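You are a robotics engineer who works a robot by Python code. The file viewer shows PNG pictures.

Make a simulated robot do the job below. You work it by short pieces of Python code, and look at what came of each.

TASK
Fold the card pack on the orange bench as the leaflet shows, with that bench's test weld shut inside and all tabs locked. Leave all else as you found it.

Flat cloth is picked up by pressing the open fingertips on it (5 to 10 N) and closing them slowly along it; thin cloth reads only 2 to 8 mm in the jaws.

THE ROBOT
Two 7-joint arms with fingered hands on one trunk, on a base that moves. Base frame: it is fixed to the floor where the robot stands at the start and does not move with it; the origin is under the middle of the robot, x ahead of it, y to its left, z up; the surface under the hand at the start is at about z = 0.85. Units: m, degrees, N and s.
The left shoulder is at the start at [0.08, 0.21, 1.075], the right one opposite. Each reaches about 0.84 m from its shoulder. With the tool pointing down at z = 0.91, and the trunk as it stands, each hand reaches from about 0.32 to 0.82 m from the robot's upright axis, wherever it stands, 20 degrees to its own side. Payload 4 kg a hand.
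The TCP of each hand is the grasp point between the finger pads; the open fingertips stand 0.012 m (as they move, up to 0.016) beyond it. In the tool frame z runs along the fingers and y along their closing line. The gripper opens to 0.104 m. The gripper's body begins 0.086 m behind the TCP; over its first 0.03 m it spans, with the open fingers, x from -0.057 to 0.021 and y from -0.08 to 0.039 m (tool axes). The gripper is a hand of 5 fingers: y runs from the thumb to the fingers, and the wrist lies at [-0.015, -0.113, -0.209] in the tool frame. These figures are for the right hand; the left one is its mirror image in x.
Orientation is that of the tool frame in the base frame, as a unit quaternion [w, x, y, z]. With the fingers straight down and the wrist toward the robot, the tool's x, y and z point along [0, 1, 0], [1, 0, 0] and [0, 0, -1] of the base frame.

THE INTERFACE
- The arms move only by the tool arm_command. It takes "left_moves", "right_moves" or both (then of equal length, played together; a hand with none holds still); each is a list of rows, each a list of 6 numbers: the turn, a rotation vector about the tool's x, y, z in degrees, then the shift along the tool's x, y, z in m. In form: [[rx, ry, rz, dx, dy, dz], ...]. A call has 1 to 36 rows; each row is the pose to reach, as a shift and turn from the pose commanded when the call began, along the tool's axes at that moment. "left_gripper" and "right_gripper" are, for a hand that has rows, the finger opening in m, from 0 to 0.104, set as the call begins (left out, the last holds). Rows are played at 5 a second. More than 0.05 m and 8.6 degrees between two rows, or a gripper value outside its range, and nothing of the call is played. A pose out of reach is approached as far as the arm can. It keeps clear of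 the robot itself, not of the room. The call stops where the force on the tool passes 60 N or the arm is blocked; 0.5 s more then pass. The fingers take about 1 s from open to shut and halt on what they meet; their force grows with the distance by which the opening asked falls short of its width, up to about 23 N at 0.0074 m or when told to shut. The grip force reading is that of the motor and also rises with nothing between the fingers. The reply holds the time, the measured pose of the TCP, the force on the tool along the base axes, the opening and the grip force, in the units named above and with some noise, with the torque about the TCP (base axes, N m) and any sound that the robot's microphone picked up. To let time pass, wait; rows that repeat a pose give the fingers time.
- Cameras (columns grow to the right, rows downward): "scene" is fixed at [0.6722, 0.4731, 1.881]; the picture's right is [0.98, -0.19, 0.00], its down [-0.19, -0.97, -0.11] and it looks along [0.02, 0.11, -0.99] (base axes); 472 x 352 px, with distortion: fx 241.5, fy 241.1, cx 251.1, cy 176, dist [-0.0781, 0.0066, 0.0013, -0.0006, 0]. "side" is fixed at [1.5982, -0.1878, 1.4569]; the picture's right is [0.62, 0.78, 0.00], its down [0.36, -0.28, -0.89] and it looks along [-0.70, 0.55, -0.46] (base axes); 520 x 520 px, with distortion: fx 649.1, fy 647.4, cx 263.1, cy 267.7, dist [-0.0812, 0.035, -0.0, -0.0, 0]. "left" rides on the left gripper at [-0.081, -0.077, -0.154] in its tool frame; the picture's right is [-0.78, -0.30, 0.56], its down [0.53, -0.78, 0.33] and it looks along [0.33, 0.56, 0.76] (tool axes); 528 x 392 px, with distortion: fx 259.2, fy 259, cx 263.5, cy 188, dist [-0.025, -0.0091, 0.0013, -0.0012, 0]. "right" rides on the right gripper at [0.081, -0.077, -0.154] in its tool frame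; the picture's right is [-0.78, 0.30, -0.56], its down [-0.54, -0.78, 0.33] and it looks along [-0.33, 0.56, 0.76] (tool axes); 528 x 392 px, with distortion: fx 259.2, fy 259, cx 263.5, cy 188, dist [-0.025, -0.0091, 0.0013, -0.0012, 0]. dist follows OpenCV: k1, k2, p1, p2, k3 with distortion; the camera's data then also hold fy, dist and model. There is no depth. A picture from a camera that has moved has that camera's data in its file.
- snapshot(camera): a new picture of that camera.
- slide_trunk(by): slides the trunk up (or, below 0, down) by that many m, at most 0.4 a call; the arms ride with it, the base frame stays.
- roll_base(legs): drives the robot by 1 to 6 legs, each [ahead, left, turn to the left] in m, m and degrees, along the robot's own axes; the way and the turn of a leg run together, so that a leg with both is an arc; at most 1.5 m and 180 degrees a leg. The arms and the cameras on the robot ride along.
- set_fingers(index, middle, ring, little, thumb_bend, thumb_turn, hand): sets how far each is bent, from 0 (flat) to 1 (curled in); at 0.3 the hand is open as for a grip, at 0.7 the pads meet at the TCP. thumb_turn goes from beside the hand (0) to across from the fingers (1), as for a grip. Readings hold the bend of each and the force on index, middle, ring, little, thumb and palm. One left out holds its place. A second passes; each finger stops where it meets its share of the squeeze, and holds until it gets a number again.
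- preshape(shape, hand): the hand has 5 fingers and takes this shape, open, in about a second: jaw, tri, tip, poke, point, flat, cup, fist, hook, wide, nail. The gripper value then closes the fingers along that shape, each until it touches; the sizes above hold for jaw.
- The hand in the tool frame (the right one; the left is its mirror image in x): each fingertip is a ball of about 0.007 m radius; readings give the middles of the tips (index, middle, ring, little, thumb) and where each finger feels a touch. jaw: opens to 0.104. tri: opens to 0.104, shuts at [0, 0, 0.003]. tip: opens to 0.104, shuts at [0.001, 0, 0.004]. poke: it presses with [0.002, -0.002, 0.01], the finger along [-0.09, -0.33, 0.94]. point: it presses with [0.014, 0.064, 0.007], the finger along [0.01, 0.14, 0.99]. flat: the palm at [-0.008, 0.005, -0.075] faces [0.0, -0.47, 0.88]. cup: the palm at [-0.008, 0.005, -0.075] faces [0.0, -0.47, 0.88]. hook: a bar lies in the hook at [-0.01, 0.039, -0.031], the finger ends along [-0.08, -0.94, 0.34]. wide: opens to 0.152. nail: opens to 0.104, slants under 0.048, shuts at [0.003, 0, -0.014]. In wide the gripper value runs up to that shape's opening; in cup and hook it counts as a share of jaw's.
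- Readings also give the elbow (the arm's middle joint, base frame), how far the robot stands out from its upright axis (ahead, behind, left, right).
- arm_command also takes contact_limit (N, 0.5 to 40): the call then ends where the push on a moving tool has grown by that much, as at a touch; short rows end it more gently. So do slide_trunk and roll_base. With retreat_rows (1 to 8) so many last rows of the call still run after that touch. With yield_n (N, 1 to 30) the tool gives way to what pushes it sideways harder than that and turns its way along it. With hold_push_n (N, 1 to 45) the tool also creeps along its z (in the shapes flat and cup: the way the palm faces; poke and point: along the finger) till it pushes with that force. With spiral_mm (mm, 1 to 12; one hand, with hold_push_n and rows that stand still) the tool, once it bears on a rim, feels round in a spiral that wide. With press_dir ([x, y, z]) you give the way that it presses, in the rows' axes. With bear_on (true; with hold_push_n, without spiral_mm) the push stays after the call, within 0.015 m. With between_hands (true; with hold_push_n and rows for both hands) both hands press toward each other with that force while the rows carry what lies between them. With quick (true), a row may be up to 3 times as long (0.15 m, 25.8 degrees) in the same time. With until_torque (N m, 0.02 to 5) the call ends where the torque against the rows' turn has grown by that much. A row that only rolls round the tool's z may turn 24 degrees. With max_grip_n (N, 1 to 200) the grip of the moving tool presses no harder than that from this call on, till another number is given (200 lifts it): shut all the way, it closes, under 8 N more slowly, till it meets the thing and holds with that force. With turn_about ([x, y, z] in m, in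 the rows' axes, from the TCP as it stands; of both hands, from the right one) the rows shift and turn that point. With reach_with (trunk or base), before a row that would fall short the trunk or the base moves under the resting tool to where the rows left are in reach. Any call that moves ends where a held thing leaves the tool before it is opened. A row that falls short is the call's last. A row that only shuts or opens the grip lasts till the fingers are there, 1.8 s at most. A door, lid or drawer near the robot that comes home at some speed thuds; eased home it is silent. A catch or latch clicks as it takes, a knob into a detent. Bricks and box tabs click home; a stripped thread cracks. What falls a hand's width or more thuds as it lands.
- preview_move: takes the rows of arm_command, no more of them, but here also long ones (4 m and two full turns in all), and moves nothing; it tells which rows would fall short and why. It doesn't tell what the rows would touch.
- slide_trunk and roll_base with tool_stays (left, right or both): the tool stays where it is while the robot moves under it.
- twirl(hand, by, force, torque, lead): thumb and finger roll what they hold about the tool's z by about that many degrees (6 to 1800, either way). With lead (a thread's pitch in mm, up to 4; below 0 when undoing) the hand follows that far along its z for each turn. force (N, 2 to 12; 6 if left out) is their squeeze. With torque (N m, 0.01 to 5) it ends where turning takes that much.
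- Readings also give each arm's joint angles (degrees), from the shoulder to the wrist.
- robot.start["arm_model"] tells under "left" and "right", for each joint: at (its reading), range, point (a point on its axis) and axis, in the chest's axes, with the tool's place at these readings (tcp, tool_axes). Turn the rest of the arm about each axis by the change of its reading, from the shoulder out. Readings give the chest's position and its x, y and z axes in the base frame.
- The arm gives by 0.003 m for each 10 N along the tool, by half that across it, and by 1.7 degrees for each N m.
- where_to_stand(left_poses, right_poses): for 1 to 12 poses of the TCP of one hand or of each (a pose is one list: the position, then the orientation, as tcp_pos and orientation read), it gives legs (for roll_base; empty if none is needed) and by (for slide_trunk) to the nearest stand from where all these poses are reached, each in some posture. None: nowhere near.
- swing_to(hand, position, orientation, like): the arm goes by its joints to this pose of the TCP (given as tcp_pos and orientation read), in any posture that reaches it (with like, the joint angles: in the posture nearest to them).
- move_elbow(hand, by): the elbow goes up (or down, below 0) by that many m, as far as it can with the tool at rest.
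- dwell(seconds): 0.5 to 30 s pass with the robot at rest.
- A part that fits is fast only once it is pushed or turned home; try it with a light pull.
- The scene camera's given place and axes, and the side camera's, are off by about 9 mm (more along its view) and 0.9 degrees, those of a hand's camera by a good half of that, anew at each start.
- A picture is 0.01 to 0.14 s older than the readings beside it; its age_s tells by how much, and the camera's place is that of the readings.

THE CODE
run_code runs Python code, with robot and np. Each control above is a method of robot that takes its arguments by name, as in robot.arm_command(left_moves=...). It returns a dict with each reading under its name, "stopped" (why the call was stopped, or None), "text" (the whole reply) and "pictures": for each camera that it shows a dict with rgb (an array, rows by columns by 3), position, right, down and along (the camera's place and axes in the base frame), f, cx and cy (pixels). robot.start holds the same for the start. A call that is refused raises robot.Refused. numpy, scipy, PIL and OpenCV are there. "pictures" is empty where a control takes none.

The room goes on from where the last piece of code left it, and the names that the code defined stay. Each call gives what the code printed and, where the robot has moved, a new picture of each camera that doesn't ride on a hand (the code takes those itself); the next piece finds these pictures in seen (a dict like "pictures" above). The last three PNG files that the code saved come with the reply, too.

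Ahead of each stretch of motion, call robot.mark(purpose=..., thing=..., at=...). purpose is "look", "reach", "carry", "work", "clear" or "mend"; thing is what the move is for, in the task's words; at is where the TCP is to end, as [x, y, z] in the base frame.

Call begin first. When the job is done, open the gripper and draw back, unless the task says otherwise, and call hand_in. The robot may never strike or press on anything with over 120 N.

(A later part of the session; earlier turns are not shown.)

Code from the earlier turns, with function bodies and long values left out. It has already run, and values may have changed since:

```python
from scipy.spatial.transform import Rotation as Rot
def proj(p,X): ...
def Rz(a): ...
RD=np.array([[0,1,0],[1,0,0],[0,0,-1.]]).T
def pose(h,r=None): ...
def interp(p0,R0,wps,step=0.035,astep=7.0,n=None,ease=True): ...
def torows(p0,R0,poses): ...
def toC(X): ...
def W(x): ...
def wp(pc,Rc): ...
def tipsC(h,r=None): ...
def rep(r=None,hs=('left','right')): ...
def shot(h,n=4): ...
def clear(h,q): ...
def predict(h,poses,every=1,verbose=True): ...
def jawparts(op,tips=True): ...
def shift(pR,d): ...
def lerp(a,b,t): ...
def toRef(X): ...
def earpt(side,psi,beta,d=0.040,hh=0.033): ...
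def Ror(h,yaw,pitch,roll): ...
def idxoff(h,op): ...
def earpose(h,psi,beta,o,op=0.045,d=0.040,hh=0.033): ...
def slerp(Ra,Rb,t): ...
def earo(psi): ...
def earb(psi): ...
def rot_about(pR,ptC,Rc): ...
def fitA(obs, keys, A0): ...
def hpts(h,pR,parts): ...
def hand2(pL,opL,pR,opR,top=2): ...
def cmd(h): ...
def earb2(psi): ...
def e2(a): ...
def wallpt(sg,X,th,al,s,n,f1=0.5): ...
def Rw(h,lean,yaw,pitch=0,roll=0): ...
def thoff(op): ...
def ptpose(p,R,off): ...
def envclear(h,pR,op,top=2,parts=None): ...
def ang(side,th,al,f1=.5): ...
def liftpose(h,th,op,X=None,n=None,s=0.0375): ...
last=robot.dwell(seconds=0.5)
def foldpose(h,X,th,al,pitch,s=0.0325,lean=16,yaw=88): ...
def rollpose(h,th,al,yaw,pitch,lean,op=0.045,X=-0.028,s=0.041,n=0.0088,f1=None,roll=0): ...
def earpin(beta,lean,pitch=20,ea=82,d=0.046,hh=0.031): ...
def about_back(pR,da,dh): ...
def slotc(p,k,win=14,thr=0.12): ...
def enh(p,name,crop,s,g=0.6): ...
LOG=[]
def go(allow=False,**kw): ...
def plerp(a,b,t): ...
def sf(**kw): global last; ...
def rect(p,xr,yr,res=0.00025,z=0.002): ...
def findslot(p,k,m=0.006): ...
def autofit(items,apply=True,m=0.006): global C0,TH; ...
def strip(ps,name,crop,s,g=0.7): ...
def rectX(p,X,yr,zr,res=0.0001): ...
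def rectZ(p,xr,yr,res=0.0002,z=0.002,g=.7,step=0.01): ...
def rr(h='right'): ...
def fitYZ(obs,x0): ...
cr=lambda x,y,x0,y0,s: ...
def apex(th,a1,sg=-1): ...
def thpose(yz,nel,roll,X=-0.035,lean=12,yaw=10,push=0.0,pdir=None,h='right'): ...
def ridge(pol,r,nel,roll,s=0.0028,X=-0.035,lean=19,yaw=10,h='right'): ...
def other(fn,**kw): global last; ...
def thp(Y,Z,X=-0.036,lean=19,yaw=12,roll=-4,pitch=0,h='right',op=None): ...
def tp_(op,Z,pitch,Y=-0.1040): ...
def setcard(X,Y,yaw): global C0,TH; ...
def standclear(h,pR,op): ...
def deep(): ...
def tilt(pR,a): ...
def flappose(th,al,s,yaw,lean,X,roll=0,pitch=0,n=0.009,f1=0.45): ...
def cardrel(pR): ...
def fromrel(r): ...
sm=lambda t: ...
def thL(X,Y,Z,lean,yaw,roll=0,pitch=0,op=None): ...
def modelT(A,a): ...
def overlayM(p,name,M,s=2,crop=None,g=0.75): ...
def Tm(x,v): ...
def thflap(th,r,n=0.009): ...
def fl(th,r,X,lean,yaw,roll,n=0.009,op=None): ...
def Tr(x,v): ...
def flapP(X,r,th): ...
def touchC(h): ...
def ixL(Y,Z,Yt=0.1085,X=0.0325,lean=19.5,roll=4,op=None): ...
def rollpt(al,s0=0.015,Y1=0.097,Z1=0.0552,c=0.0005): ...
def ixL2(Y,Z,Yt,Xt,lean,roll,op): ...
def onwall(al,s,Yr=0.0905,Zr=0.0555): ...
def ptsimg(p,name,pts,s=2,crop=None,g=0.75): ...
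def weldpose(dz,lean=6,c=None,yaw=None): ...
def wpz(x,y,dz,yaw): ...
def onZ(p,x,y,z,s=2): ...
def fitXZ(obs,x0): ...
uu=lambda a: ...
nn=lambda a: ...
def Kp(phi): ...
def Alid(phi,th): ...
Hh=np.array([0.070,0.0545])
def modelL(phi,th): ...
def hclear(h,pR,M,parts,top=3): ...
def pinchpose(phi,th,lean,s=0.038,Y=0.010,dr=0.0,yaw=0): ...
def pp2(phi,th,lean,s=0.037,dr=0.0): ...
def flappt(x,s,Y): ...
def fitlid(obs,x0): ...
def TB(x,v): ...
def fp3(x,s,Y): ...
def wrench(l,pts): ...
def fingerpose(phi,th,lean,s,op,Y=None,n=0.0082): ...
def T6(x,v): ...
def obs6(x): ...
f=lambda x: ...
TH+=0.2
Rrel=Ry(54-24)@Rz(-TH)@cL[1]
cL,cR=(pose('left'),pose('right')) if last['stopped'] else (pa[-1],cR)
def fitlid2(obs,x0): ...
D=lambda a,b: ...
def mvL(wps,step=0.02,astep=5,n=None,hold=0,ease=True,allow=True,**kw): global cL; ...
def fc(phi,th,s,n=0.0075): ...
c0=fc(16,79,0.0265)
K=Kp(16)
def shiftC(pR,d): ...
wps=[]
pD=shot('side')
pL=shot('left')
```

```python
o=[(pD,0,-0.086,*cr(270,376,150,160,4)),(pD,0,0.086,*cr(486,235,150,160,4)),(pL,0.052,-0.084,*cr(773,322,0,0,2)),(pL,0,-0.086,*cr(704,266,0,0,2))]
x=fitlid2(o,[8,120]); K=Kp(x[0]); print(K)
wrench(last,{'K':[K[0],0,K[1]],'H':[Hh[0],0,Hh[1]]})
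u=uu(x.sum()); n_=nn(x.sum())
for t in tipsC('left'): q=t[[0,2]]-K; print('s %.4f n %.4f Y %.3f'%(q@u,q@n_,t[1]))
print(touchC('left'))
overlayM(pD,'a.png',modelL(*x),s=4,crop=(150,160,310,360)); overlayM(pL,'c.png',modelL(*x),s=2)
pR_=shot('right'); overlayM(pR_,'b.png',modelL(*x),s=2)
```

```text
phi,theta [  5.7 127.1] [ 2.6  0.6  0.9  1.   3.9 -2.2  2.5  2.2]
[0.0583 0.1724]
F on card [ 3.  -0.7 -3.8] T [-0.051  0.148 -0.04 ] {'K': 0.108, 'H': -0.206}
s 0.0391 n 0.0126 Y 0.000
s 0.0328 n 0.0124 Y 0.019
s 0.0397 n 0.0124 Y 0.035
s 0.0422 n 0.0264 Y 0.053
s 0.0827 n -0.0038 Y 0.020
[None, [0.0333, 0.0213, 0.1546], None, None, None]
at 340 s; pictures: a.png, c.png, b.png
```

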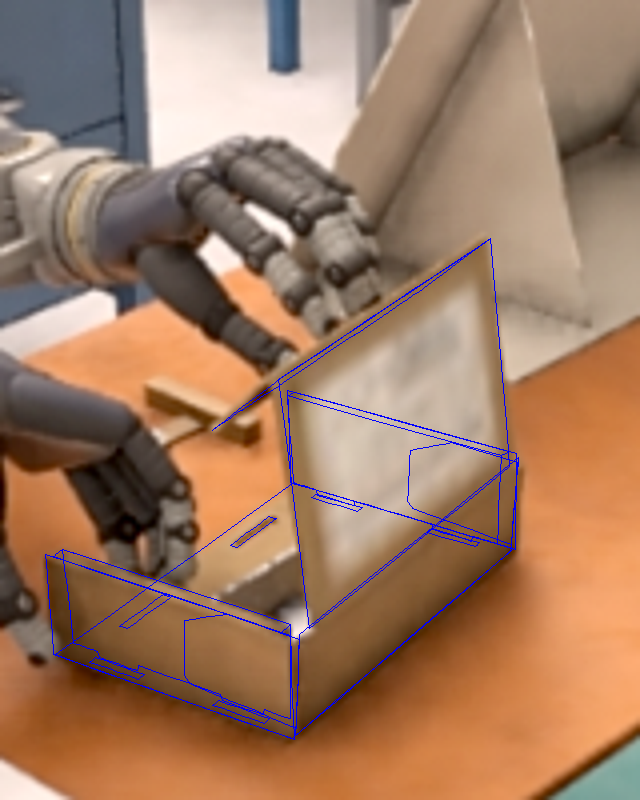

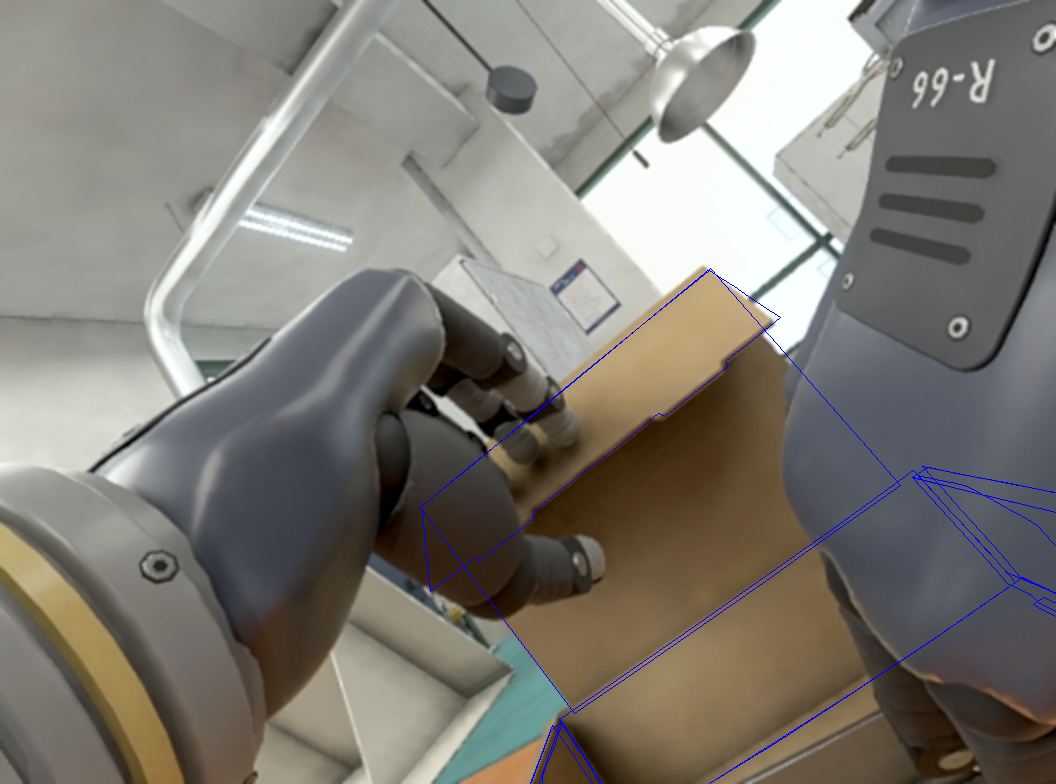

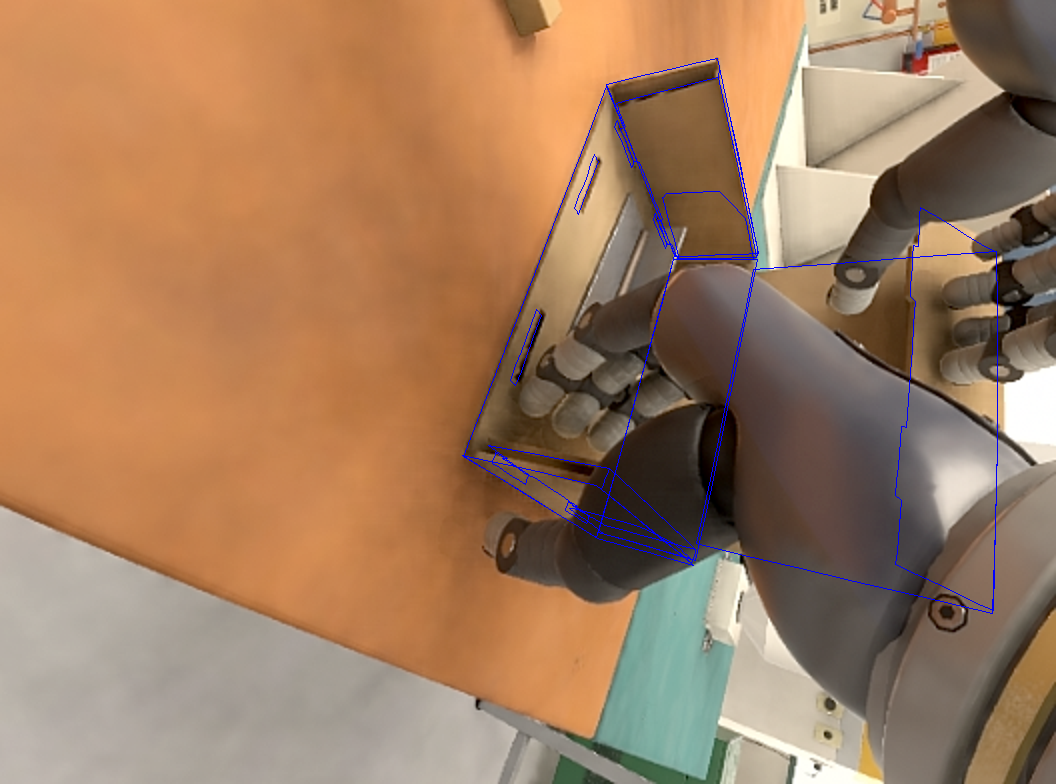

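```python
print(np.degrees(Rot.from_matrix(Rrel@RD.T).as_rotvec()).round(1))
print(robot.start['arm_model']['left'] if False else [j['range'] for j in robot.start['arm_model']['left']['joints']] if 'joints' in robot.start['arm_model']['left'] else robot.start['arm_model']['left'])
def midoff(op): return np.array([0.011,op/2+0.0075,0.004])
def lidpose(phi,d,lean,op,Y=0.011,yaw=0,n=0.0085,roll=0):
    q=Kp(phi)-d*uu(phi)+n*nn(phi)
    return ptpose([q[0],Y,q[1]],Rw('left',lean,yaw,0,roll),midoff(op))
for yaw in (0,8,15):
    P=[lidpose(10,0.0,40,0.07,yaw=yaw,n=0.02),lidpose(10,0.012,30,0.07,yaw=yaw),lidpose(30,0.014,30,0.07,yaw=yaw),lidpose(60,0.017,36,0.06,yaw=yaw),lidpose(88,0.02,45,0.055,yaw=yaw)]
    print('yaw',yaw); predict('left',P)
```

```text
[ -3.9 -24.2 -11.9]
{'at': [84.78, 57.42, -23.68, 100.42, 63.33, -115.33, -19.11], 'range': [[-107.0, 107.0], [-66.0, 124.0], [-147.0, 147.0], [2.0, 147.0], [-164.0, 164.0], [-115.0, 115.0], [-172.0, 172.0]], 'point': [[0.0775, 0.2081, 0.0706], [0.0776, 0.2082, 0.0006], [0.0846, 0.2838, -0.0477], [0.0921, 0.4511, -0.1759], [0.1295, 0.4612, -0.0858], [0.2155, 0.5211, 0.0892], [0.2578, 0.5213, 0.0334]], 'axis': [[-0.0022, -0.0017, 1.0], [0.9958, -0.091, 0.0021], [-0.0779, -0.84, 0.537], [0.8931, -0.2981, -0.3369], [-0.4217, -0.2939, -0.8578], [0.2609, -0.9453, 0.1957], [-0.6045, -0.0019, 0.7966]], 'slides': [False, False, False, False, False, False, False], 'tcp': [0.3296, 0.5066, -0.1197], 'tool_axes': [[-0.0001, 1.0, 0.0024], [1.0, 0.0001, 0.0034], [0.0034, 0.0024, -1.0]]}
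yaw 0
0 [ 0.034 -0.     0.15 ] err 0.000 0.0 [ 28.  36. -69. 100. -31. -69.  62.] [(np.float64(0.083), 'elbow', 'stand'), (np.float64(0.103), 'fore', 'stand')]
1 [0.021 0.    0.143] err 0.000 0.0 [ 25.  39. -64. 101. -19. -78.  56.] [(np.float64(0.075), 'elbow', 'stand'), (np.float64(0.095), 'fore', 'stand')]
2 [-0.014  0.     0.131] err 0.000 0.0 [ 27.  33. -69. 106. -24. -80.  57.] [(np.float64(0.089), 'elbow', 'stand'), (np.float64(0.108), 'fore', 'stand')]
3 [-0.046  0.     0.094] err 0.000 0.0 [ 41.  23. -87. 108. -41. -73.  65.] [(np.float64(0.125), 'elbow', 'stand'), (np.float64(0.142), 'cam', 'white')]
4 [-0.056 -0.     0.045] err 0.000 0.0 [  52.   26. -111.   98.  -57.  -72.   89.] [(np.float64(0.094), 'cam', 'white'), (np.float64(0.127), 'elbow', 'stand')]
yaw 8
0 [0.033 0.006 0.15 ] err 0.000 0.0 [ 35.  37. -74. 102. -26. -64.  55.] [(np.float64(0.086), 'elbow', 'stand'), (np.float64(0.103), 'fore', 'stand')]
1 [0.02  0.006 0.143] err 0.000 0.0 [ 32.  41. -69. 103. -12. -73.  50.] [(np.float64(0.075), 'elbow', 'stand'), (np.float64(0.095), 'fore', 'stand')]
2 [-0.015  0.006  0.131] err 0.000 0.0 [ 35.  35. -74. 109. -18. -75.  50.] [(np.float64(0.089), 'elbow', 'stand'), (np.float64(0.109), 'fore', 'stand')]
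3 [-0.047  0.005  0.093] err 0.000 0.0 [ 49.  28. -96. 110. -35. -69.  61.] [(np.float64(0.122), 'elbow', 'stand'), (np.float64(0.137), 'fore', 'stand')]
4 [-0.057  0.005  0.044] err 0.000 0.0 [  56.   31. -116.  101.  -55.  -68.   85.] [(np.float64(0.104), 'cam', 'white'), (np.float64(0.13), 'elbow', 'stand')]
yaw 15
0 [0.033 0.011 0.15 ] err 0.000 0.0 [ 41.  41. -79. 104. -20. -61.  50.] [(np.float64(0.09), 'elbow', 'stand'), (np.float64(0.1), 'fore', 'stand')]
1 [0.02  0.011 0.142] err 0.000 0.0 [ 38.  45. -75. 105.  -6. -69.  46.] [(np.float64(0.08), 'elbow', 'stand'), (np.float64(0.094), 'fore', 'stand')]
2 [-0.015  0.011  0.131] err 0.000 0.0 [ 41.  40. -80. 110. -11. -71.  46.] [(np.float64(0.093), 'elbow', 'stand'), (np.float64(0.108), 'fore', 'stand')]
3 [-0.048  0.01   0.093] err 0.000 0.0 [  54.   33. -100.  112.  -30.  -66.   57.] [(np.float64(0.125), 'elbow', 'stand'), (np.float64(0.133), 'fore', 'stand')]
4 [-0.057  0.009  0.043] err 0.000 0.0 [  60.   34. -119.  103.  -53.  -63.   80.] [(np.float64(0.116), 'cam', 'white'), (np.float64(0.131), 'fore', 'stand')]
at 340 s; pictures: none, as the robot has not moved
```

```python
OPL=0.07
P1=ptpose([0.046,0.014,0.196],Rw('left',50,10),midoff(OPL))
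print(toC(P1[0]),toC(cL[0]))
robot.mark(purpose='reach',thing='lid of the card pack',at=[float(v) for v in P1[0]])
mvL([P1],n=5,left_gripper=OPL,max_grip_n=10)
rep()
pD=shot('side'); pL=shot('left'); pR_=shot('right')
overlayM(pD,'a.png',modelL(12,85),s=4,crop=(150,160,310,360)); overlayM(pL,'c.png',modelL(12,85),s=2)
```

```text
[0.0148 0.0105 0.165 ] [0.0148 0.0117 0.1409]
t 342.3 stopped None
left tcpC [0.0143 0.0102 0.1654] rot [  4.3 -50.3  -9.2] F [-0.8  0.1 -0.6] w 0.0702 ff [0.1, 0.1, 0.1, 0.0, 0.1, 0.1] bend [0.43, 0.43, 0.43, 0.43, 0.42, 0.99]
   tipsC [[0.043, -0.0034, 0.1959], [0.0449, 0.014, 0.1967], [0.0445, 0.0291, 0.2015], [0.0359, 0.0439, 0.2122], [-0.0107, 0.0177, 0.1302]] elC [-0.37  0.27  0.08] q [39.7, 22.2, -73.6, 107.1, -44.7, -52.5, 51.7]
right tcpC [-0.0518 -0.0926  0.0209] rot [-30.6 -14.7  78.3] F [-1.5 -2.4 14.2] w 0.0403 ff [14.6, 0.0, 0.0, 0.0, 0.0, 0.0] bend [0.55, 0.55, 0.55, 0.55, 0.55, 1.0]
   tipsC [[-0.0502, -0.0662, 0.0123], [-0.0356, -0.069, 0.0196], [-0.0229, -0.0694, 0.0299], [-0.0159, -0.0653, 0.0493], [-0.0551, -0.1206, 0.0221]] elC [-0.37 -0.38  0.18] q [26.3, 52.9, -79.9, 86.0, 49.7, -55.1, -47.2]
   touch [[0.0102, 0.0283, 0.0107], None, None, None, None]
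at 342 s; pictures: scene, side, a.png, c.png
```

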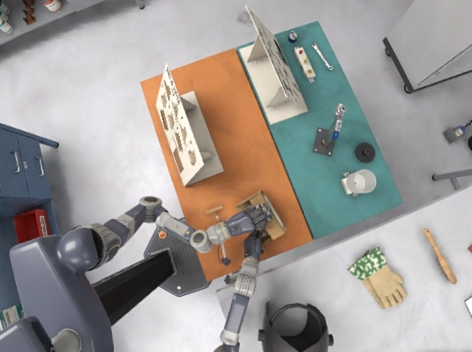

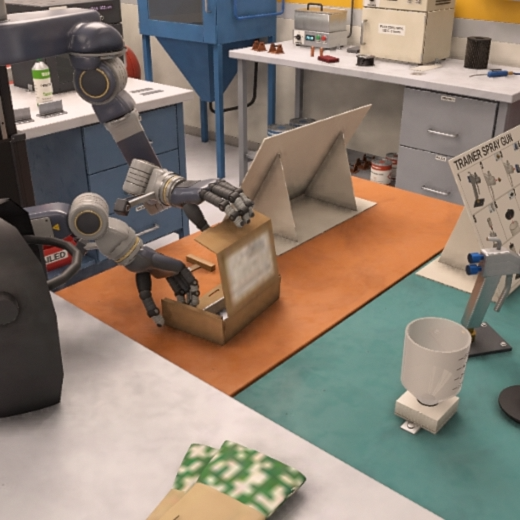

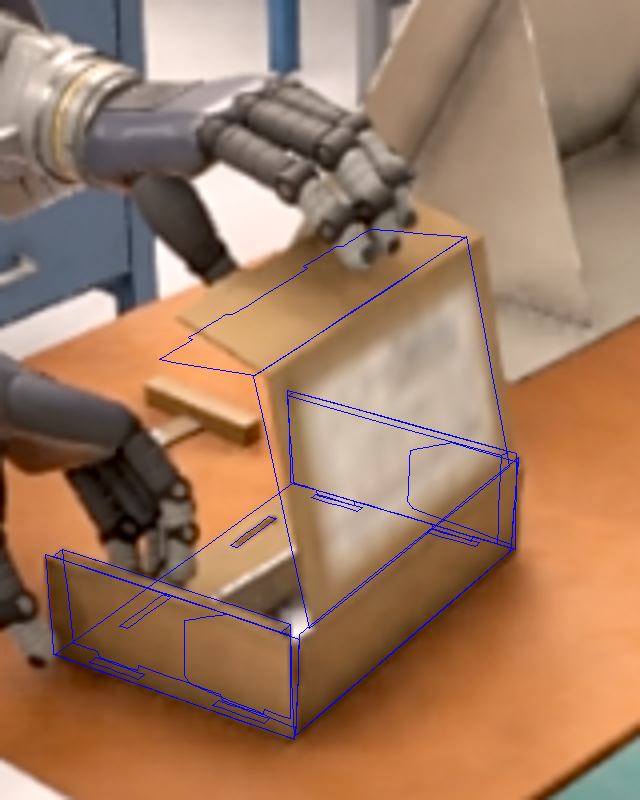

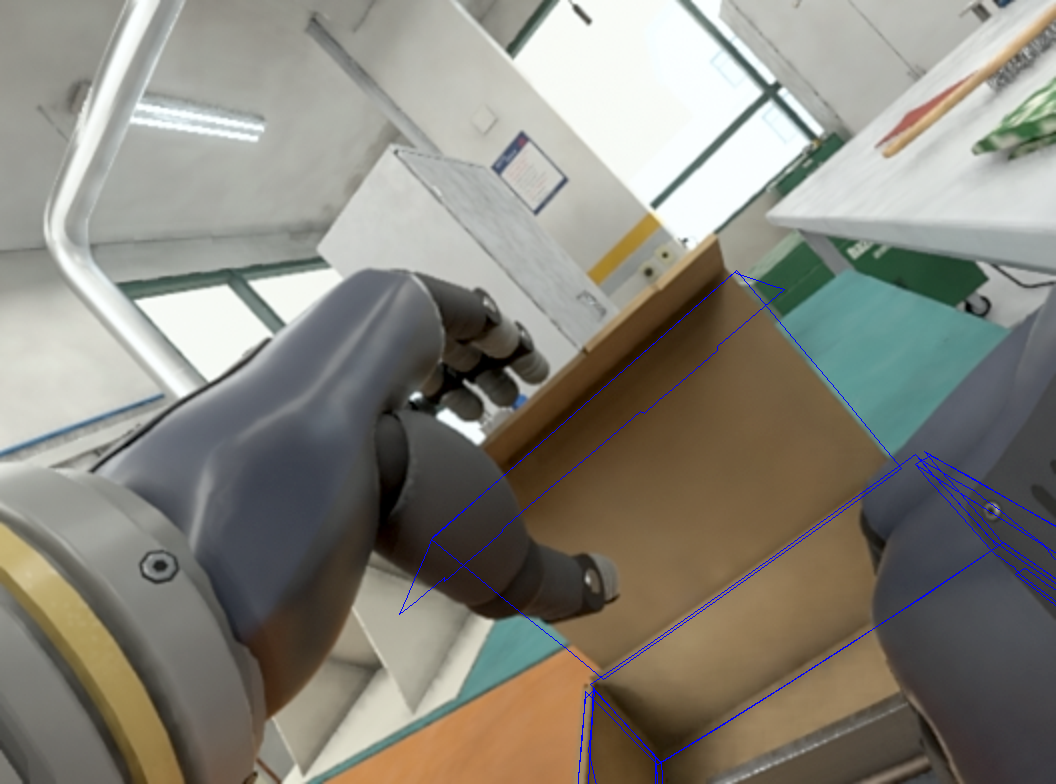

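```python
o=[(pD,0.052,-0.084,*cr(178,320,150,160,4)),(pD,0,-0.086,*cr(268,375,150,160,4)),(pD,0,0.086,*cr(484,236,150,160,4)),(pL,0.052,-0.084,*cr(715,236,0,0,2)),(pL,0,-0.086,*cr(727,275,0,0,2))]
x=fitlid2(o,[8,65]); K=Kp(x[0]); print(K)
overlayM(pD,'a.png',modelL(*x),s=4,crop=(150,160,310,360)); overlayM(pL,'c.png',modelL(*x),s=2); overlayM(pR_,'b.png',modelL(*x),s=2)
```

```text
phi,theta [ 7.3 64.9] [ 0.2 -1.1  1.5  0.6 -0.1  0.6  2.3 -1.9 -0.3 -2.6]
[0.055 0.172]
at 342 s; pictures: a.png, c.png, b.png
```

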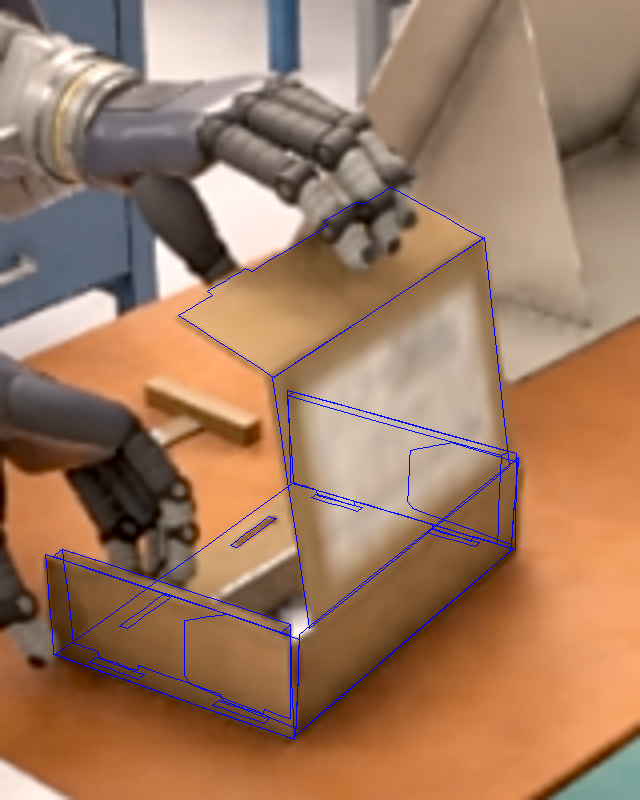

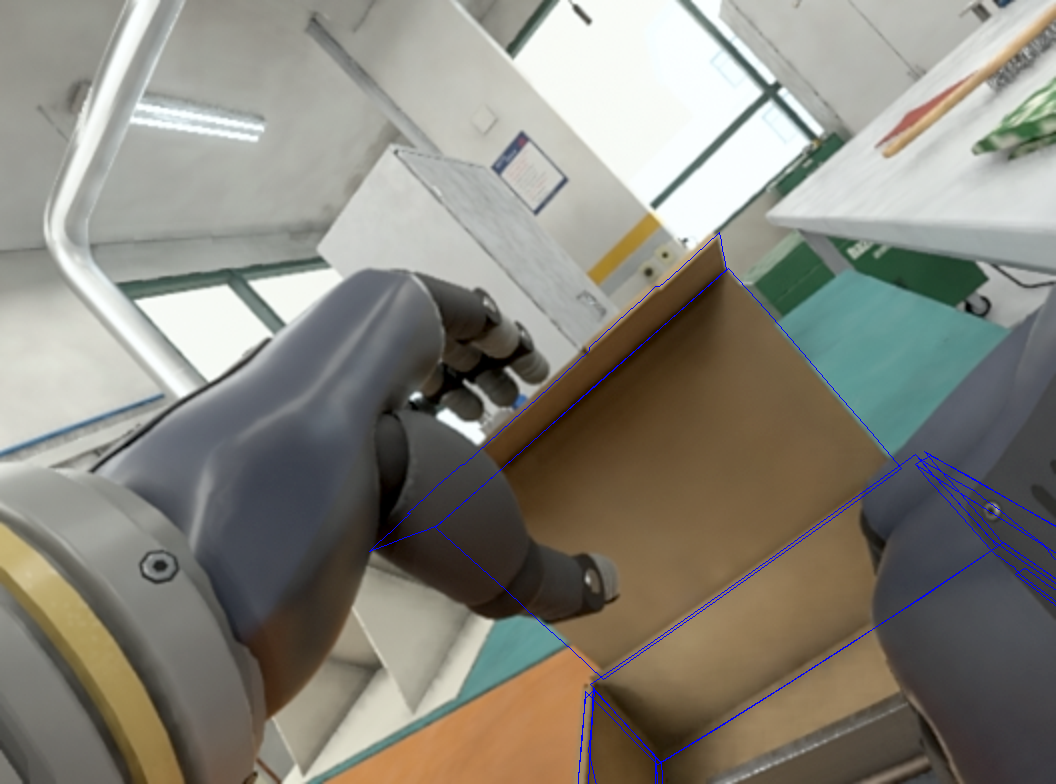

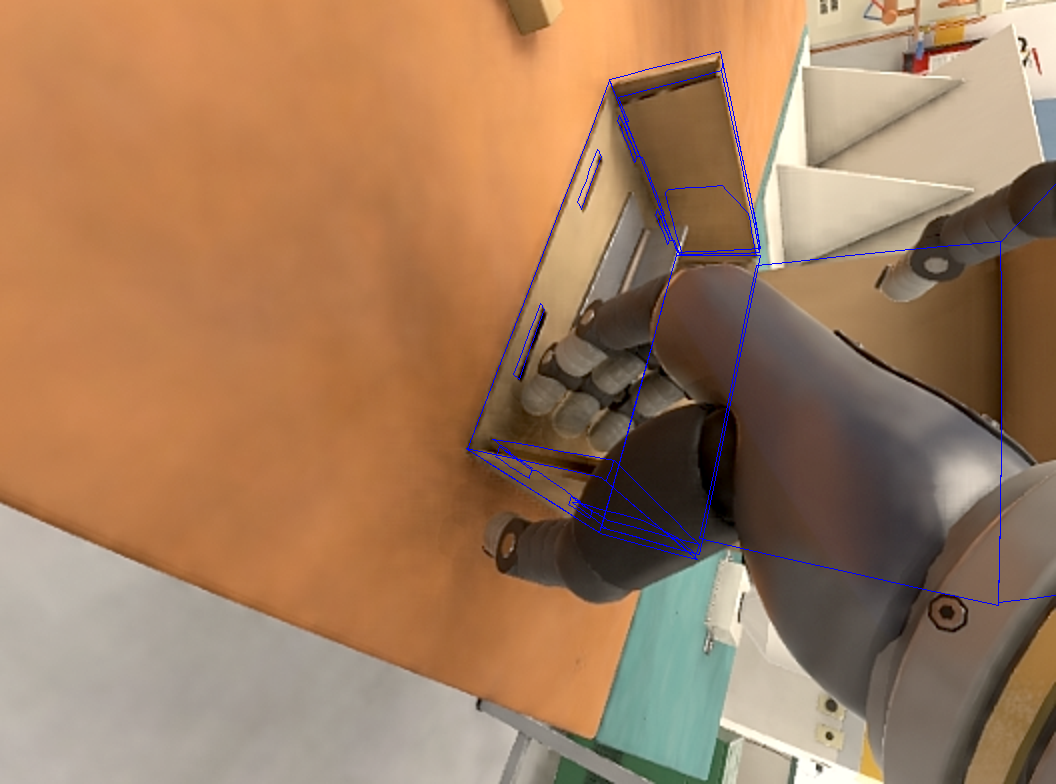

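```python
for l in LOG[-4:]: print(np.round(l['left_fingertips'],4).tolist(),l['left_bend'])
YW=8; YM=0.012
def dro(phi): return 0.012+0.0075*np.radians(phi-7)
A=[lidpose(7,-0.006,40,OPL,YM,YW,n=0.016),lidpose(7,0.010,31,OPL,YM,YW,n=0.012)]
B=[lidpose(ph,dro(ph),30,OPL,YM,YW) for ph in (12,20,30,40,50,60,70,78)]
pr=pose('right')
RP=[shiftC(pr,d) for d in ([-0.006,0,0.018],[-0.045,-0.004,0.06],[-0.085,-0.065,0.085])]
for p in interp(*pr,RP,step=0.02):
    print('R',toC(p[0]).round(3),hclear('right',p,modelL(7,65),jawparts(0.04),2),envclear('right',p,0.04,1))
predict('right',RP)
for p in interp(*cL,A,step=0.01): print('A',hclear('left',p,modelL(7,65),jawparts(OPL),3),hand2(p,OPL,pr,0.04,1))
for ph,p in zip((12,20,30,40,50,60,70,78),B): print(ph,hclear('left',p,modelL(ph,65),jawparts(OPL),6),hand2(p,OPL,RP[-1],0.04,1))
pe=lidpose(90,0.022,42,OPL,YM,YW); print(hand2(pe,OPL,RP[-1],0.04,2))
```

```text
[[-0.0089, 0.0116, 0.0055], [0.0123, 0.0091, 0.005], [0.0285, 0.0055, 0.0019], [0.0425, 0.0062, -0.0133], [-0.0019, -0.004, 0.0028]] [0.64, 0.67, 0.7, 0.71, 0.72, 1.0]
[[-0.0076, 0.0132, 0.006], [0.0115, 0.0105, 0.0054], [0.0285, 0.0055, 0.0019], [0.0425, 0.0062, -0.0133], [0.0032, -0.0362, 0.0027]] [0.63, 0.66, 0.69, 0.71, 0.58, 1.0]
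[[-0.0076, 0.0132, 0.006], [0.0125, 0.0153, 0.0065], [0.0267, 0.0062, 0.0023], [0.0425, 0.0062, -0.0133], [0.0032, -0.0362, 0.0027]] [0.63, 0.61, 0.7, 0.71, 0.58, 1.0]
[[-0.0062, 0.0435, 0.0027], [0.0113, 0.0424, 0.0037], [0.0267, 0.0431, 0.0003], [0.0418, 0.0433, -0.0131], [0.0, -0.0437, 0.0032]] [0.43, 0.43, 0.43, 0.43, 0.42, 0.99]
R [-0.055 -0.093  0.03 ] [(0.011, 'idx_tip', 'base'), (0.014, 'th', 'wR')] [(0.013, 'idx_tip', 'bench')]
R [-0.064 -0.093  0.046] [(0.014, 'ring_tip', 'iR'), (0.015, 'mid_tip', 'iR')] [(0.029, 'idx_tip', 'bench')]
R [-0.078 -0.095  0.06 ] [(0.014, 'mid_tip', 'iR'), (0.017, 'ring_tip', 'iR')] [(0.043, 'idx_tip', 'bench')]
R [-0.091 -0.096  0.074] [(0.02, 'mid_tip', 'sR'), (0.026, 'idx_tip', 'iR')] [(0.057, 'idx_tip', 'bench')]
R [-0.102 -0.104  0.084] [(0.028, 'mid_tip', 'sR'), (0.033, 'ring_tip', 'iR')] [(0.067, 'idx_tip', 'bench')]
R [-0.112 -0.12   0.09 ] [(0.036, 'mid_tip', 'wR'), (0.04, 'ring_tip', 'wR')] [(0.063, 'th', 'white')]
R [-0.122 -0.135  0.097] [(0.048, 'mid_tip', 'wR'), (0.051, 'ring_tip', 'wR')] [(0.055, 'th', 'white')]
R [-0.132 -0.15   0.103] [(0.064, 'mid_tip', 'wR'), (0.065, 'ring_tip', 'wR')] [(0.051, 'th', 'white')]
R [-0.137 -0.158  0.106] [(0.072, 'mid_tip', 'wR'), (0.073, 'ring_tip', 'wR')] [(0.051, 'th', 'white')]
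0 [-0.058 -0.093  0.039] err 0.000 0.0 [ 26.  55. -79.  88.  51. -58. -46.] [(np.float64(0.049), 'fore', 'helmet'), (np.float64(0.071), 'wrist', 'helmet')]
1 [-0.097 -0.097  0.081] err 0.000 0.0 [ 31.  56. -78. 100.  50. -65. -40.] [(np.float64(0.069), 'fore', 'helmet'), (np.float64(0.077), 'wrist', 'helmet')]
2 [-0.137 -0.158  0.106] err 0.000 0.0 [ 46.  56. -79. 111.  57. -70. -46.] [(np.float64(0.05), 'wrist', 'helmet'), (np.float64(0.056), 'hand', 'helmet')]
A [(0.008, 'idx_tip', 'flap'), (0.011, 'mid_tip', 'flap'), (0.015, 'ring_tip', 'flap')] [(0.022, 'cam', 'wrist')]
A [(0.006, 'idx_tip', 'flap'), (0.008, 'mid_tip', 'lid'), (0.012, 'ring_tip', 'flap')] [(0.02, 'cam', 'wrist')]
A [(0.007, 'idx_tip', 'flap'), (0.009, 'mid_tip', 'lid'), (0.011, 'ring_tip', 'lid')] [(0.02, 'cam', 'wrist')]
A [(0.004, 'idx_tip', 'lid'), (0.006, 'mid_tip', 'lid'), (0.006, 'ring_tip', 'lid')] [(0.025, 'cam', 'wrist')]
A [(0.002, 'idx_tip', 'lid'), (0.003, 'idx_up', 'lid'), (0.004, 'little_tip', 'lid')] [(0.028, 'cam', 'wrist')]
12 [(-0.001, 'idx_tip', 'lid'), (0.001, 'idx_up', 'lid'), (0.001, 'little_tip', 'lid'), (0.001, 'mid_tip', 'lid'), (0.002, 'ring_tip', 'lid'), (0.003, 'mid_up', 'flap')] [(0.028, 'cam', 'little_up')]
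20 [(-0.001, 'idx_tip', 'lid'), (0.001, 'mid_tip', 'lid'), (0.002, 'idx_up', 'flap'), (0.002, 'ring_tip', 'lid'), (0.003, 'little_tip', 'flap'), (0.004, 'mid_up', 'flap')] [(0.028, 'cam', 'little_up')]
30 [(-0.001, 'idx_tip', 'lid'), (0.001, 'mid_tip', 'lid'), (0.003, 'ring_tip', 'lid'), (0.005, 'idx_up', 'lid'), (0.006, 'little_tip', 'lid'), (0.007, 'mid_up', 'lid')] [(0.032, 'cam', 'little_up')]
40 [(-0.001, 'idx_tip', 'lid'), (0.001, 'mid_tip', 'lid'), (0.004, 'ring_tip', 'lid'), (0.007, 'idx_up', 'flap'), (0.008, 'little_tip', 'lid'), (0.01, 'mid_up', 'lid')] [(0.029, 'cam', 'palm')]
50 [(-0.001, 'idx_tip', 'lid'), (0.001, 'mid_tip', 'lid'), (0.004, 'ring_tip', 'lid'), (0.01, 'idx_up', 'lid'), (0.011, 'little_tip', 'lid'), (0.011, 'th', 'flap')] [(0.025, 'cam', 'palm')]
60 [(-0.001, 'idx_tip', 'lid'), (0.001, 'mid_tip', 'lid'), (0.005, 'ring_tip', 'lid'), (0.008, 'th', 'flap'), (0.013, 'idx_up', 'lid'), (0.013, 'little_tip', 'lid')] [(0.024, 'cam', 'palm')]
70 [(-0.001, 'idx_tip', 'lid'), (0.001, 'mid_tip', 'lid'), (0.005, 'ring_tip', 'lid'), (0.007, 'th', 'flap'), (0.015, 'idx_up', 'lid'), (0.015, 'little_tip', 'lid')] [(0.027, 'cam', 'palm')]
78 [(-0.001, 'idx_tip', 'lid'), (0.001, 'mid_tip', 'lid'), (0.005, 'ring_tip', 'lid'), (0.012, 'th', 'flap'), (0.016, 'idx_up', 'lid'), (0.017, 'little_tip', 'lid')] [(0.031, 'cam', 'palm')]
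[(0.066, 'cam', 'idx_up'), (0.073, 'cam', 'palm')]
at 342 s; pictures: none, as the robot has not moved
```

```python
def campic(h,pR,base):
    p,R=pR; p0,R0=pose(h); d=dict(base)
    T=R@R0.T
    d['position']=p+T@(np.array(base['position'])-p0)
    for k in('right','down','along'): d[k]=T@np.array(base[k])
    return d
import itertools
res=[]
LP=[B[3],B[5],B[7],pe]
for X,Y,Z,yaw,lean in itertools.product((-0.13,-0.17,-0.2),(-0.17,-0.2),(0.09,0.11),(55,70,83),(30,)):
    P=wp([X,Y,Z],Rw('right',lean,yaw,14))
    q=predict('right',[RP[1],P],verbose=False)[-1]
    c=clear('right',q)[0]; e=envclear('right',P,0.04,1)[0]; h2_=min(hand2(p,OPL,P,0.04,1)[0] for p in LP)
    pic=campic('right',P,pR_); uv=proj(pic,np.array([W([-0.054,-0.045,0.002]),W([-0.054,0.045,0.002])]))
    res.append((min(float(c[0]),e[0]+0.01,h2_[0]),X,Y,Z,yaw,float(c[0]),c[1:],e,h2_,uv.round(0).tolist(),q.round(0).tolist()))
for r in sorted(res,reverse=True)[:10]: print(r)
```

```text
(0.057, -0.2, -0.2, 0.11, 55, 0.064, ('hand', 'helmet'), (0.047, 'th', 'white'), (0.06, 'cam', 'idx_up'), [[245.0, 118.0], [240.0, 62.0]], [70.0, 44.0, -87.0, 128.0, 44.0, -72.0, -26.0])
(0.055, -0.2, -0.2, 0.11, 70, 0.068, ('hand', 'helmet'), (0.048, 'idx_tip', 'white'), (0.055, 'cam', 'idx_up'), [[269.0, 135.0], [276.0, 84.0]], [66.0, 51.0, -86.0, 126.0, 53.0, -72.0, -37.0])
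(0.054, -0.2, -0.2, 0.11, 83, 0.072, ('hand', 'helmet'), (0.045, 'idx_tip', 'white'), (0.054, 'cam', 'idx_up'), [[285.0, 153.0], [301.0, 108.0]], [63.0, 55.0, -85.0, 123.0, 60.0, -73.0, -48.0])
(0.05, -0.17, -0.2, 0.11, 83, 0.05, ('hand', 'helmet'), (0.047, 'idx_tip', 'white'), (0.054, 'cam', 'idx_up'), [[277.0, 142.0], [294.0, 95.0]], [58.0, 56.0, -81.0, 117.0, 60.0, -73.0, -50.0])
(0.049, -0.17, -0.2, 0.11, 70, 0.049, ('hand', 'helmet'), (0.05, 'idx_tip', 'white'), (0.056, 'cam', 'idx_up'), [[258.0, 126.0], [266.0, 73.0]], [60.0, 51.0, -81.0, 120.0, 54.0, -72.0, -39.0])
(0.047, -0.17, -0.2, 0.11, 55, 0.047, ('hand', 'helmet'), (0.047, 'th', 'white'), (0.062, 'cam', 'idx_up'), [[232.0, 112.0], [227.0, 53.0]], [62.0, 44.0, -81.0, 122.0, 45.0, -72.0, -27.0])
(0.041, -0.13, -0.17, 0.09, 70, 0.043, ('wrist', 'helmet'), (0.031, 'th', 'white'), (0.042, 'cam', 'palm'), [[251.0, 132.0], [260.0, 70.0]], [49.0, 50.0, -80.0, 111.0, 48.0, -68.0, -36.0])
(0.041, -0.17, -0.2, 0.09, 70, 0.049, ('hand', 'helmet'), (0.031, 'th', 'white'), (0.058, 'cam', 'idx_up'), [[270.0, 124.0], [277.0, 70.0]], [62.0, 50.0, -86.0, 118.0, 52.0, -68.0, -40.0])
(0.04, -0.17, -0.2, 0.09, 83, 0.049, ('wrist', 'helmet'), (0.03, 'idx_tip', 'white'), (0.054, 'cam', 'idx_up'), [[289.0, 142.0], [305.0, 94.0]], [60.0, 54.0, -85.0, 116.0, 58.0, -69.0, -51.0])
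(0.04, -0.2, -0.2, 0.09, 70, 0.068, ('hand', 'helmet'), (0.03, 'idx_tip', 'white'), (0.055, 'cam', 'idx_up'), [[280.0, 133.0], [286.0, 81.0]], [69.0, 50.0, -92.0, 124.0, 51.0, -67.0, -38.0])
at 342 s; pictures: none, as the robot has not moved
```

```python
RS=wp([-0.185,-0.195,0.105],Rw('right',30,76,14))
print(toC(cR[0]),toC(pr[0]))
RP=[shiftC(pr,[-0.008,0,0.014]),shiftC(pr,[-0.06,-0.006,0.036]),wp([-0.15,-0.15,0.09],Rw('right',30,79,14)),RS]
n=10
psR=interp(*cR,RP,step=0.03,n=n); psL=interp(*cL,A,step=0.01,n=n)
qs=predict('right',psR,verbose=False); ql=predict('left',psL,verbose=False)
for a,b,q,q2 in zip(psL,psR,qs,ql):
    print(toC(b[0]).round(3),hclear('right',b,modelL(7,65),jawparts(0.04),1),envclear('right',b,0.04,1),hand2(a,OPL,b,0.04,1),[(float(c[0]),c[1],c[2]) for c in clear('right',q)[:1]],[(float(c[0]),c[1],c[2]) for c in clear('left',q2)[:1]])
```

```text
[-0.0542 -0.093   0.0125] [-0.0518 -0.0926  0.0209]
[-0.057 -0.093  0.024] [(0.004, 'idx_tip', 'base')] [(0.006, 'idx_tip', 'bench')] [(0.02, 'cam', 'wrist')] [(0.049, 'fore', 'helmet')] [(0.12, 'elbow', 'stand')]
[-0.071 -0.094  0.04 ] [(0.013, 'ring_tip', 'iR')] [(0.022, 'idx_tip', 'bench')] [(0.014, 'cam', 'wrist')] [(0.056, 'fore', 'helmet')] [(0.114, 'elbow', 'stand')]
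[-0.092 -0.096  0.049] [(0.011, 'ring_tip', 'sR')] [(0.031, 'idx_tip', 'bench')] [(0.011, 'cam', 'wrist')] [(0.068, 'fore', 'helmet')] [(0.108, 'elbow', 'stand')]
[-0.113 -0.1    0.058] [(0.021, 'ring_tip', 'sR')] [(0.041, 'idx_tip', 'bench')] [(0.02, 'cam', 'wrist')] [(0.078, 'elbow', 'white')] [(0.102, 'elbow', 'stand')]
[-0.125 -0.117  0.069] [(0.029, 'ring_tip', 'wR')] [(0.052, 'idx_tip', 'bench')] [(0.025, 'cam', 'little_up')] [(0.076, 'wrist', 'helmet')] [(0.097, 'elbow', 'stand')]
[-0.138 -0.134  0.079] [(0.047, 'ring_tip', 'wR')] [(0.042, 'th', 'white')] [(0.021, 'cam', 'little_up')] [(0.073, 'wrist', 'helmet')] [(0.092, 'elbow', 'stand')]
[-0.15 -0.15  0.09] [(0.068, 'ring_tip', 'wR')] [(0.038, 'th', 'white')] [(0.028, 'cam', 'little_up')] [(0.068, 'wrist', 'helmet')] [(0.089, 'elbow', 'stand')]
[-0.164 -0.168  0.096] [(0.089, 'ring_tip', 'wR')] [(0.038, 'th', 'white')] [(0.046, 'cam', 'little_up')] [(0.064, 'wrist', 'helmet')] [(0.085, 'elbow', 'stand')]
[-0.178 -0.186  0.102] [(0.111, 'ring_tip', 'wR')] [(0.044, 'th', 'white')] [(0.066, 'cam', 'little_up')] [(0.065, 'hand', 'helmet')] [(0.082, 'elbow', 'stand')]
[-0.185 -0.195  0.105] [(0.123, 'ring_tip', 'wR')] [(0.046, 'idx_tip', 'white')] [(0.077, 'cam', 'little_up')] [(0.064, 'hand', 'helmet')] [(0.08, 'elbow', 'stand')]
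at 342 s; pictures: none, as the robot has not moved
```

```python
RP=[shiftC(pr,[-0.008,0,0.012]),shiftC(pr,[-0.058,-0.006,0.026]),wp([-0.14,-0.155,0.085],Rw('right',30,79,14)),RS]
psR=[cR]*2+interp(*cR,RP,step=0.03,n=10); psL=interp(*cL,A,step=0.01,n=6); psL+= [psL[-1]]*6
qs=predict('right',psR,verbose=False); ql=predict('left',psL,verbose=False)
for a,b,q,q2 in zip(psL,psR,qs,ql):
    print(toC(b[0]).round(3),hclear('right',b,modelL(7,65),jawparts(0.04),1),envclear('right',b,0.04,1),hand2(a,OPL,b,0.04,1),[(float(c[0]),c[1],c[2]) for c in clear('right',q)[:1]],hclear('left',a,modelL(7,65),jawparts(OPL),1))
```

```text
[-0.054 -0.093  0.013] [(-0.007, 'idx_tip', 'base')] [(-0.005, 'idx_tip', 'bench')] [(0.022, 'cam', 'wrist')] [(0.05, 'fore', 'helmet')] [(0.009, 'idx_tip', 'flap')]
[-0.054 -0.093  0.013] [(-0.007, 'idx_tip', 'base')] [(-0.005, 'idx_tip', 'bench')] [(0.02, 'cam', 'wrist')] [(0.05, 'fore', 'helmet')] [(0.007, 'idx_tip', 'flap')]
[-0.057 -0.093  0.024] [(0.004, 'idx_tip', 'base')] [(0.006, 'idx_tip', 'bench')] [(0.017, 'cam', 'wrist')] [(0.05, 'fore', 'helmet')] [(0.005, 'idx_tip', 'flap')]
[-0.073 -0.094  0.037] [(0.013, 'ring_tip', 'iR')] [(0.019, 'idx_tip', 'bench')] [(0.019, 'cam', 'wrist')] [(0.058, 'fore', 'helmet')] [(0.006, 'idx_tip', 'flap')]
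[-0.096 -0.097  0.043] [(0.011, 'ring_tip', 'iR')] [(0.026, 'idx_tip', 'bench')] [(0.028, 'cam', 'wrist')] [(0.071, 'fore', 'helmet')] [(0.004, 'idx_tip', 'lid')]
[-0.113 -0.105  0.051] [(0.016, 'ring_tip', 'iR')] [(0.034, 'idx_tip', 'bench')] [(0.041, 'cam', 'wrist')] [(0.077, 'elbow', 'white')] [(0.002, 'idx_tip', 'lid')]
[-0.123 -0.123  0.063] [(0.024, 'ring_tip', 'wR')] [(0.046, 'idx_tip', 'bench')] [(0.047, 'cam', 'little_up')] [(0.07, 'wrist', 'helmet')] [(0.002, 'idx_tip', 'lid')]
[-0.132 -0.141  0.075] [(0.043, 'ring_tip', 'wR')] [(0.035, 'th', 'white')] [(0.041, 'cam', 'little_up')] [(0.064, 'wrist', 'helmet')] [(0.002, 'idx_tip', 'lid')]
[-0.143 -0.158  0.086] [(0.065, 'ring_tip', 'wR')] [(0.032, 'th', 'white')] [(0.043, 'cam', 'little_up')] [(0.058, 'wrist', 'helmet')] [(0.002, 'idx_tip', 'lid')]
[-0.16  -0.173  0.094] [(0.088, 'ring_tip', 'wR')] [(0.036, 'th', 'white')] [(0.054, 'cam', 'little_up')] [(0.058, 'wrist', 'helmet')] [(0.002, 'idx_tip', 'lid')]
[-0.177 -0.188  0.101] [(0.111, 'ring_tip', 'wR')] [(0.043, 'th', 'white')] [(0.069, 'cam', 'little_up')] [(0.063, 'hand', 'helmet')] [(0.002, 'idx_tip', 'lid')]
[-0.185 -0.195  0.105] [(0.123, 'ring_tip', 'wR')] [(0.046, 'idx_tip', 'white')] [(0.077, 'cam', 'little_up')] [(0.064, 'hand', 'helmet')] [(0.002, 'idx_tip', 'lid')]
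at 342 s; pictures: none, as the robot has not moved
```

```python
robot.mark(purpose='reach',thing='lid of the card pack (right hand leaves the tray)',at=[float(v) for v in psL[-1][0]])
go(left_moves=torows(*cL,psL),right_moves=torows(*cR,psR))
cL=psL[-1]; cR=psR[-1]
rep()
pD=shot('side'); pL=shot('left'); pR_=shot('right')
overlayM(pD,'a.png',modelL(7.3,65),s=4,crop=(150,160,310,360)); overlayM(pL,'c.png',modelL(7.3,65),s=2); overlayM(pR_,'b.png',modelL(7.3,65),s=2)
```

```text
t 345.6 stopped None
left tcpC [0.028  0.0068 0.1449] rot [  2.4 -31.4  -7.8] F [1.  0.1 0.6] w 0.0702 ff [0.0, 0.0, 0.0, 0.1, 0.0, 0.0] bend [0.43, 0.43, 0.43, 0.43, 0.42, 0.99]
   tipsC [[0.0654, -0.0054, 0.1646], [0.067, 0.0121, 0.1645], [0.0677, 0.0272, 0.1689], [0.0626, 0.0421, 0.1816], [-0.0073, 0.0129, 0.1196]] elC [-0.3   0.26  0.12] q [28.1, 35.7, -61.8, 103.5, -16.5, -70.7, 44.1]
right tcpC [-0.184  -0.1964  0.1057] rot [-28.3 -13.7  70.8] F [ 0.6 -1.  -0.3] w 0.0401 ff [0.1, 0.0, 0.1, 0.1, 0.0, 0.1] bend [0.54, 0.55, 0.55, 0.55, 0.55, 1.0]
   tipsC [[-0.1769, -0.1698, 0.097], [-0.1648, -0.1751, 0.1052], [-0.1522, -0.1776, 0.1153], [-0.1445, -0.1754, 0.1347], [-0.1909, -0.2238, 0.1057]] elC [-0.5  -0.44  0.18] q [62.7, 51.6, -84.1, 122.3, 55.6, -72.2, -43.4]
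at 346 s; pictures: scene, side, a.png, c.png, b.png
```

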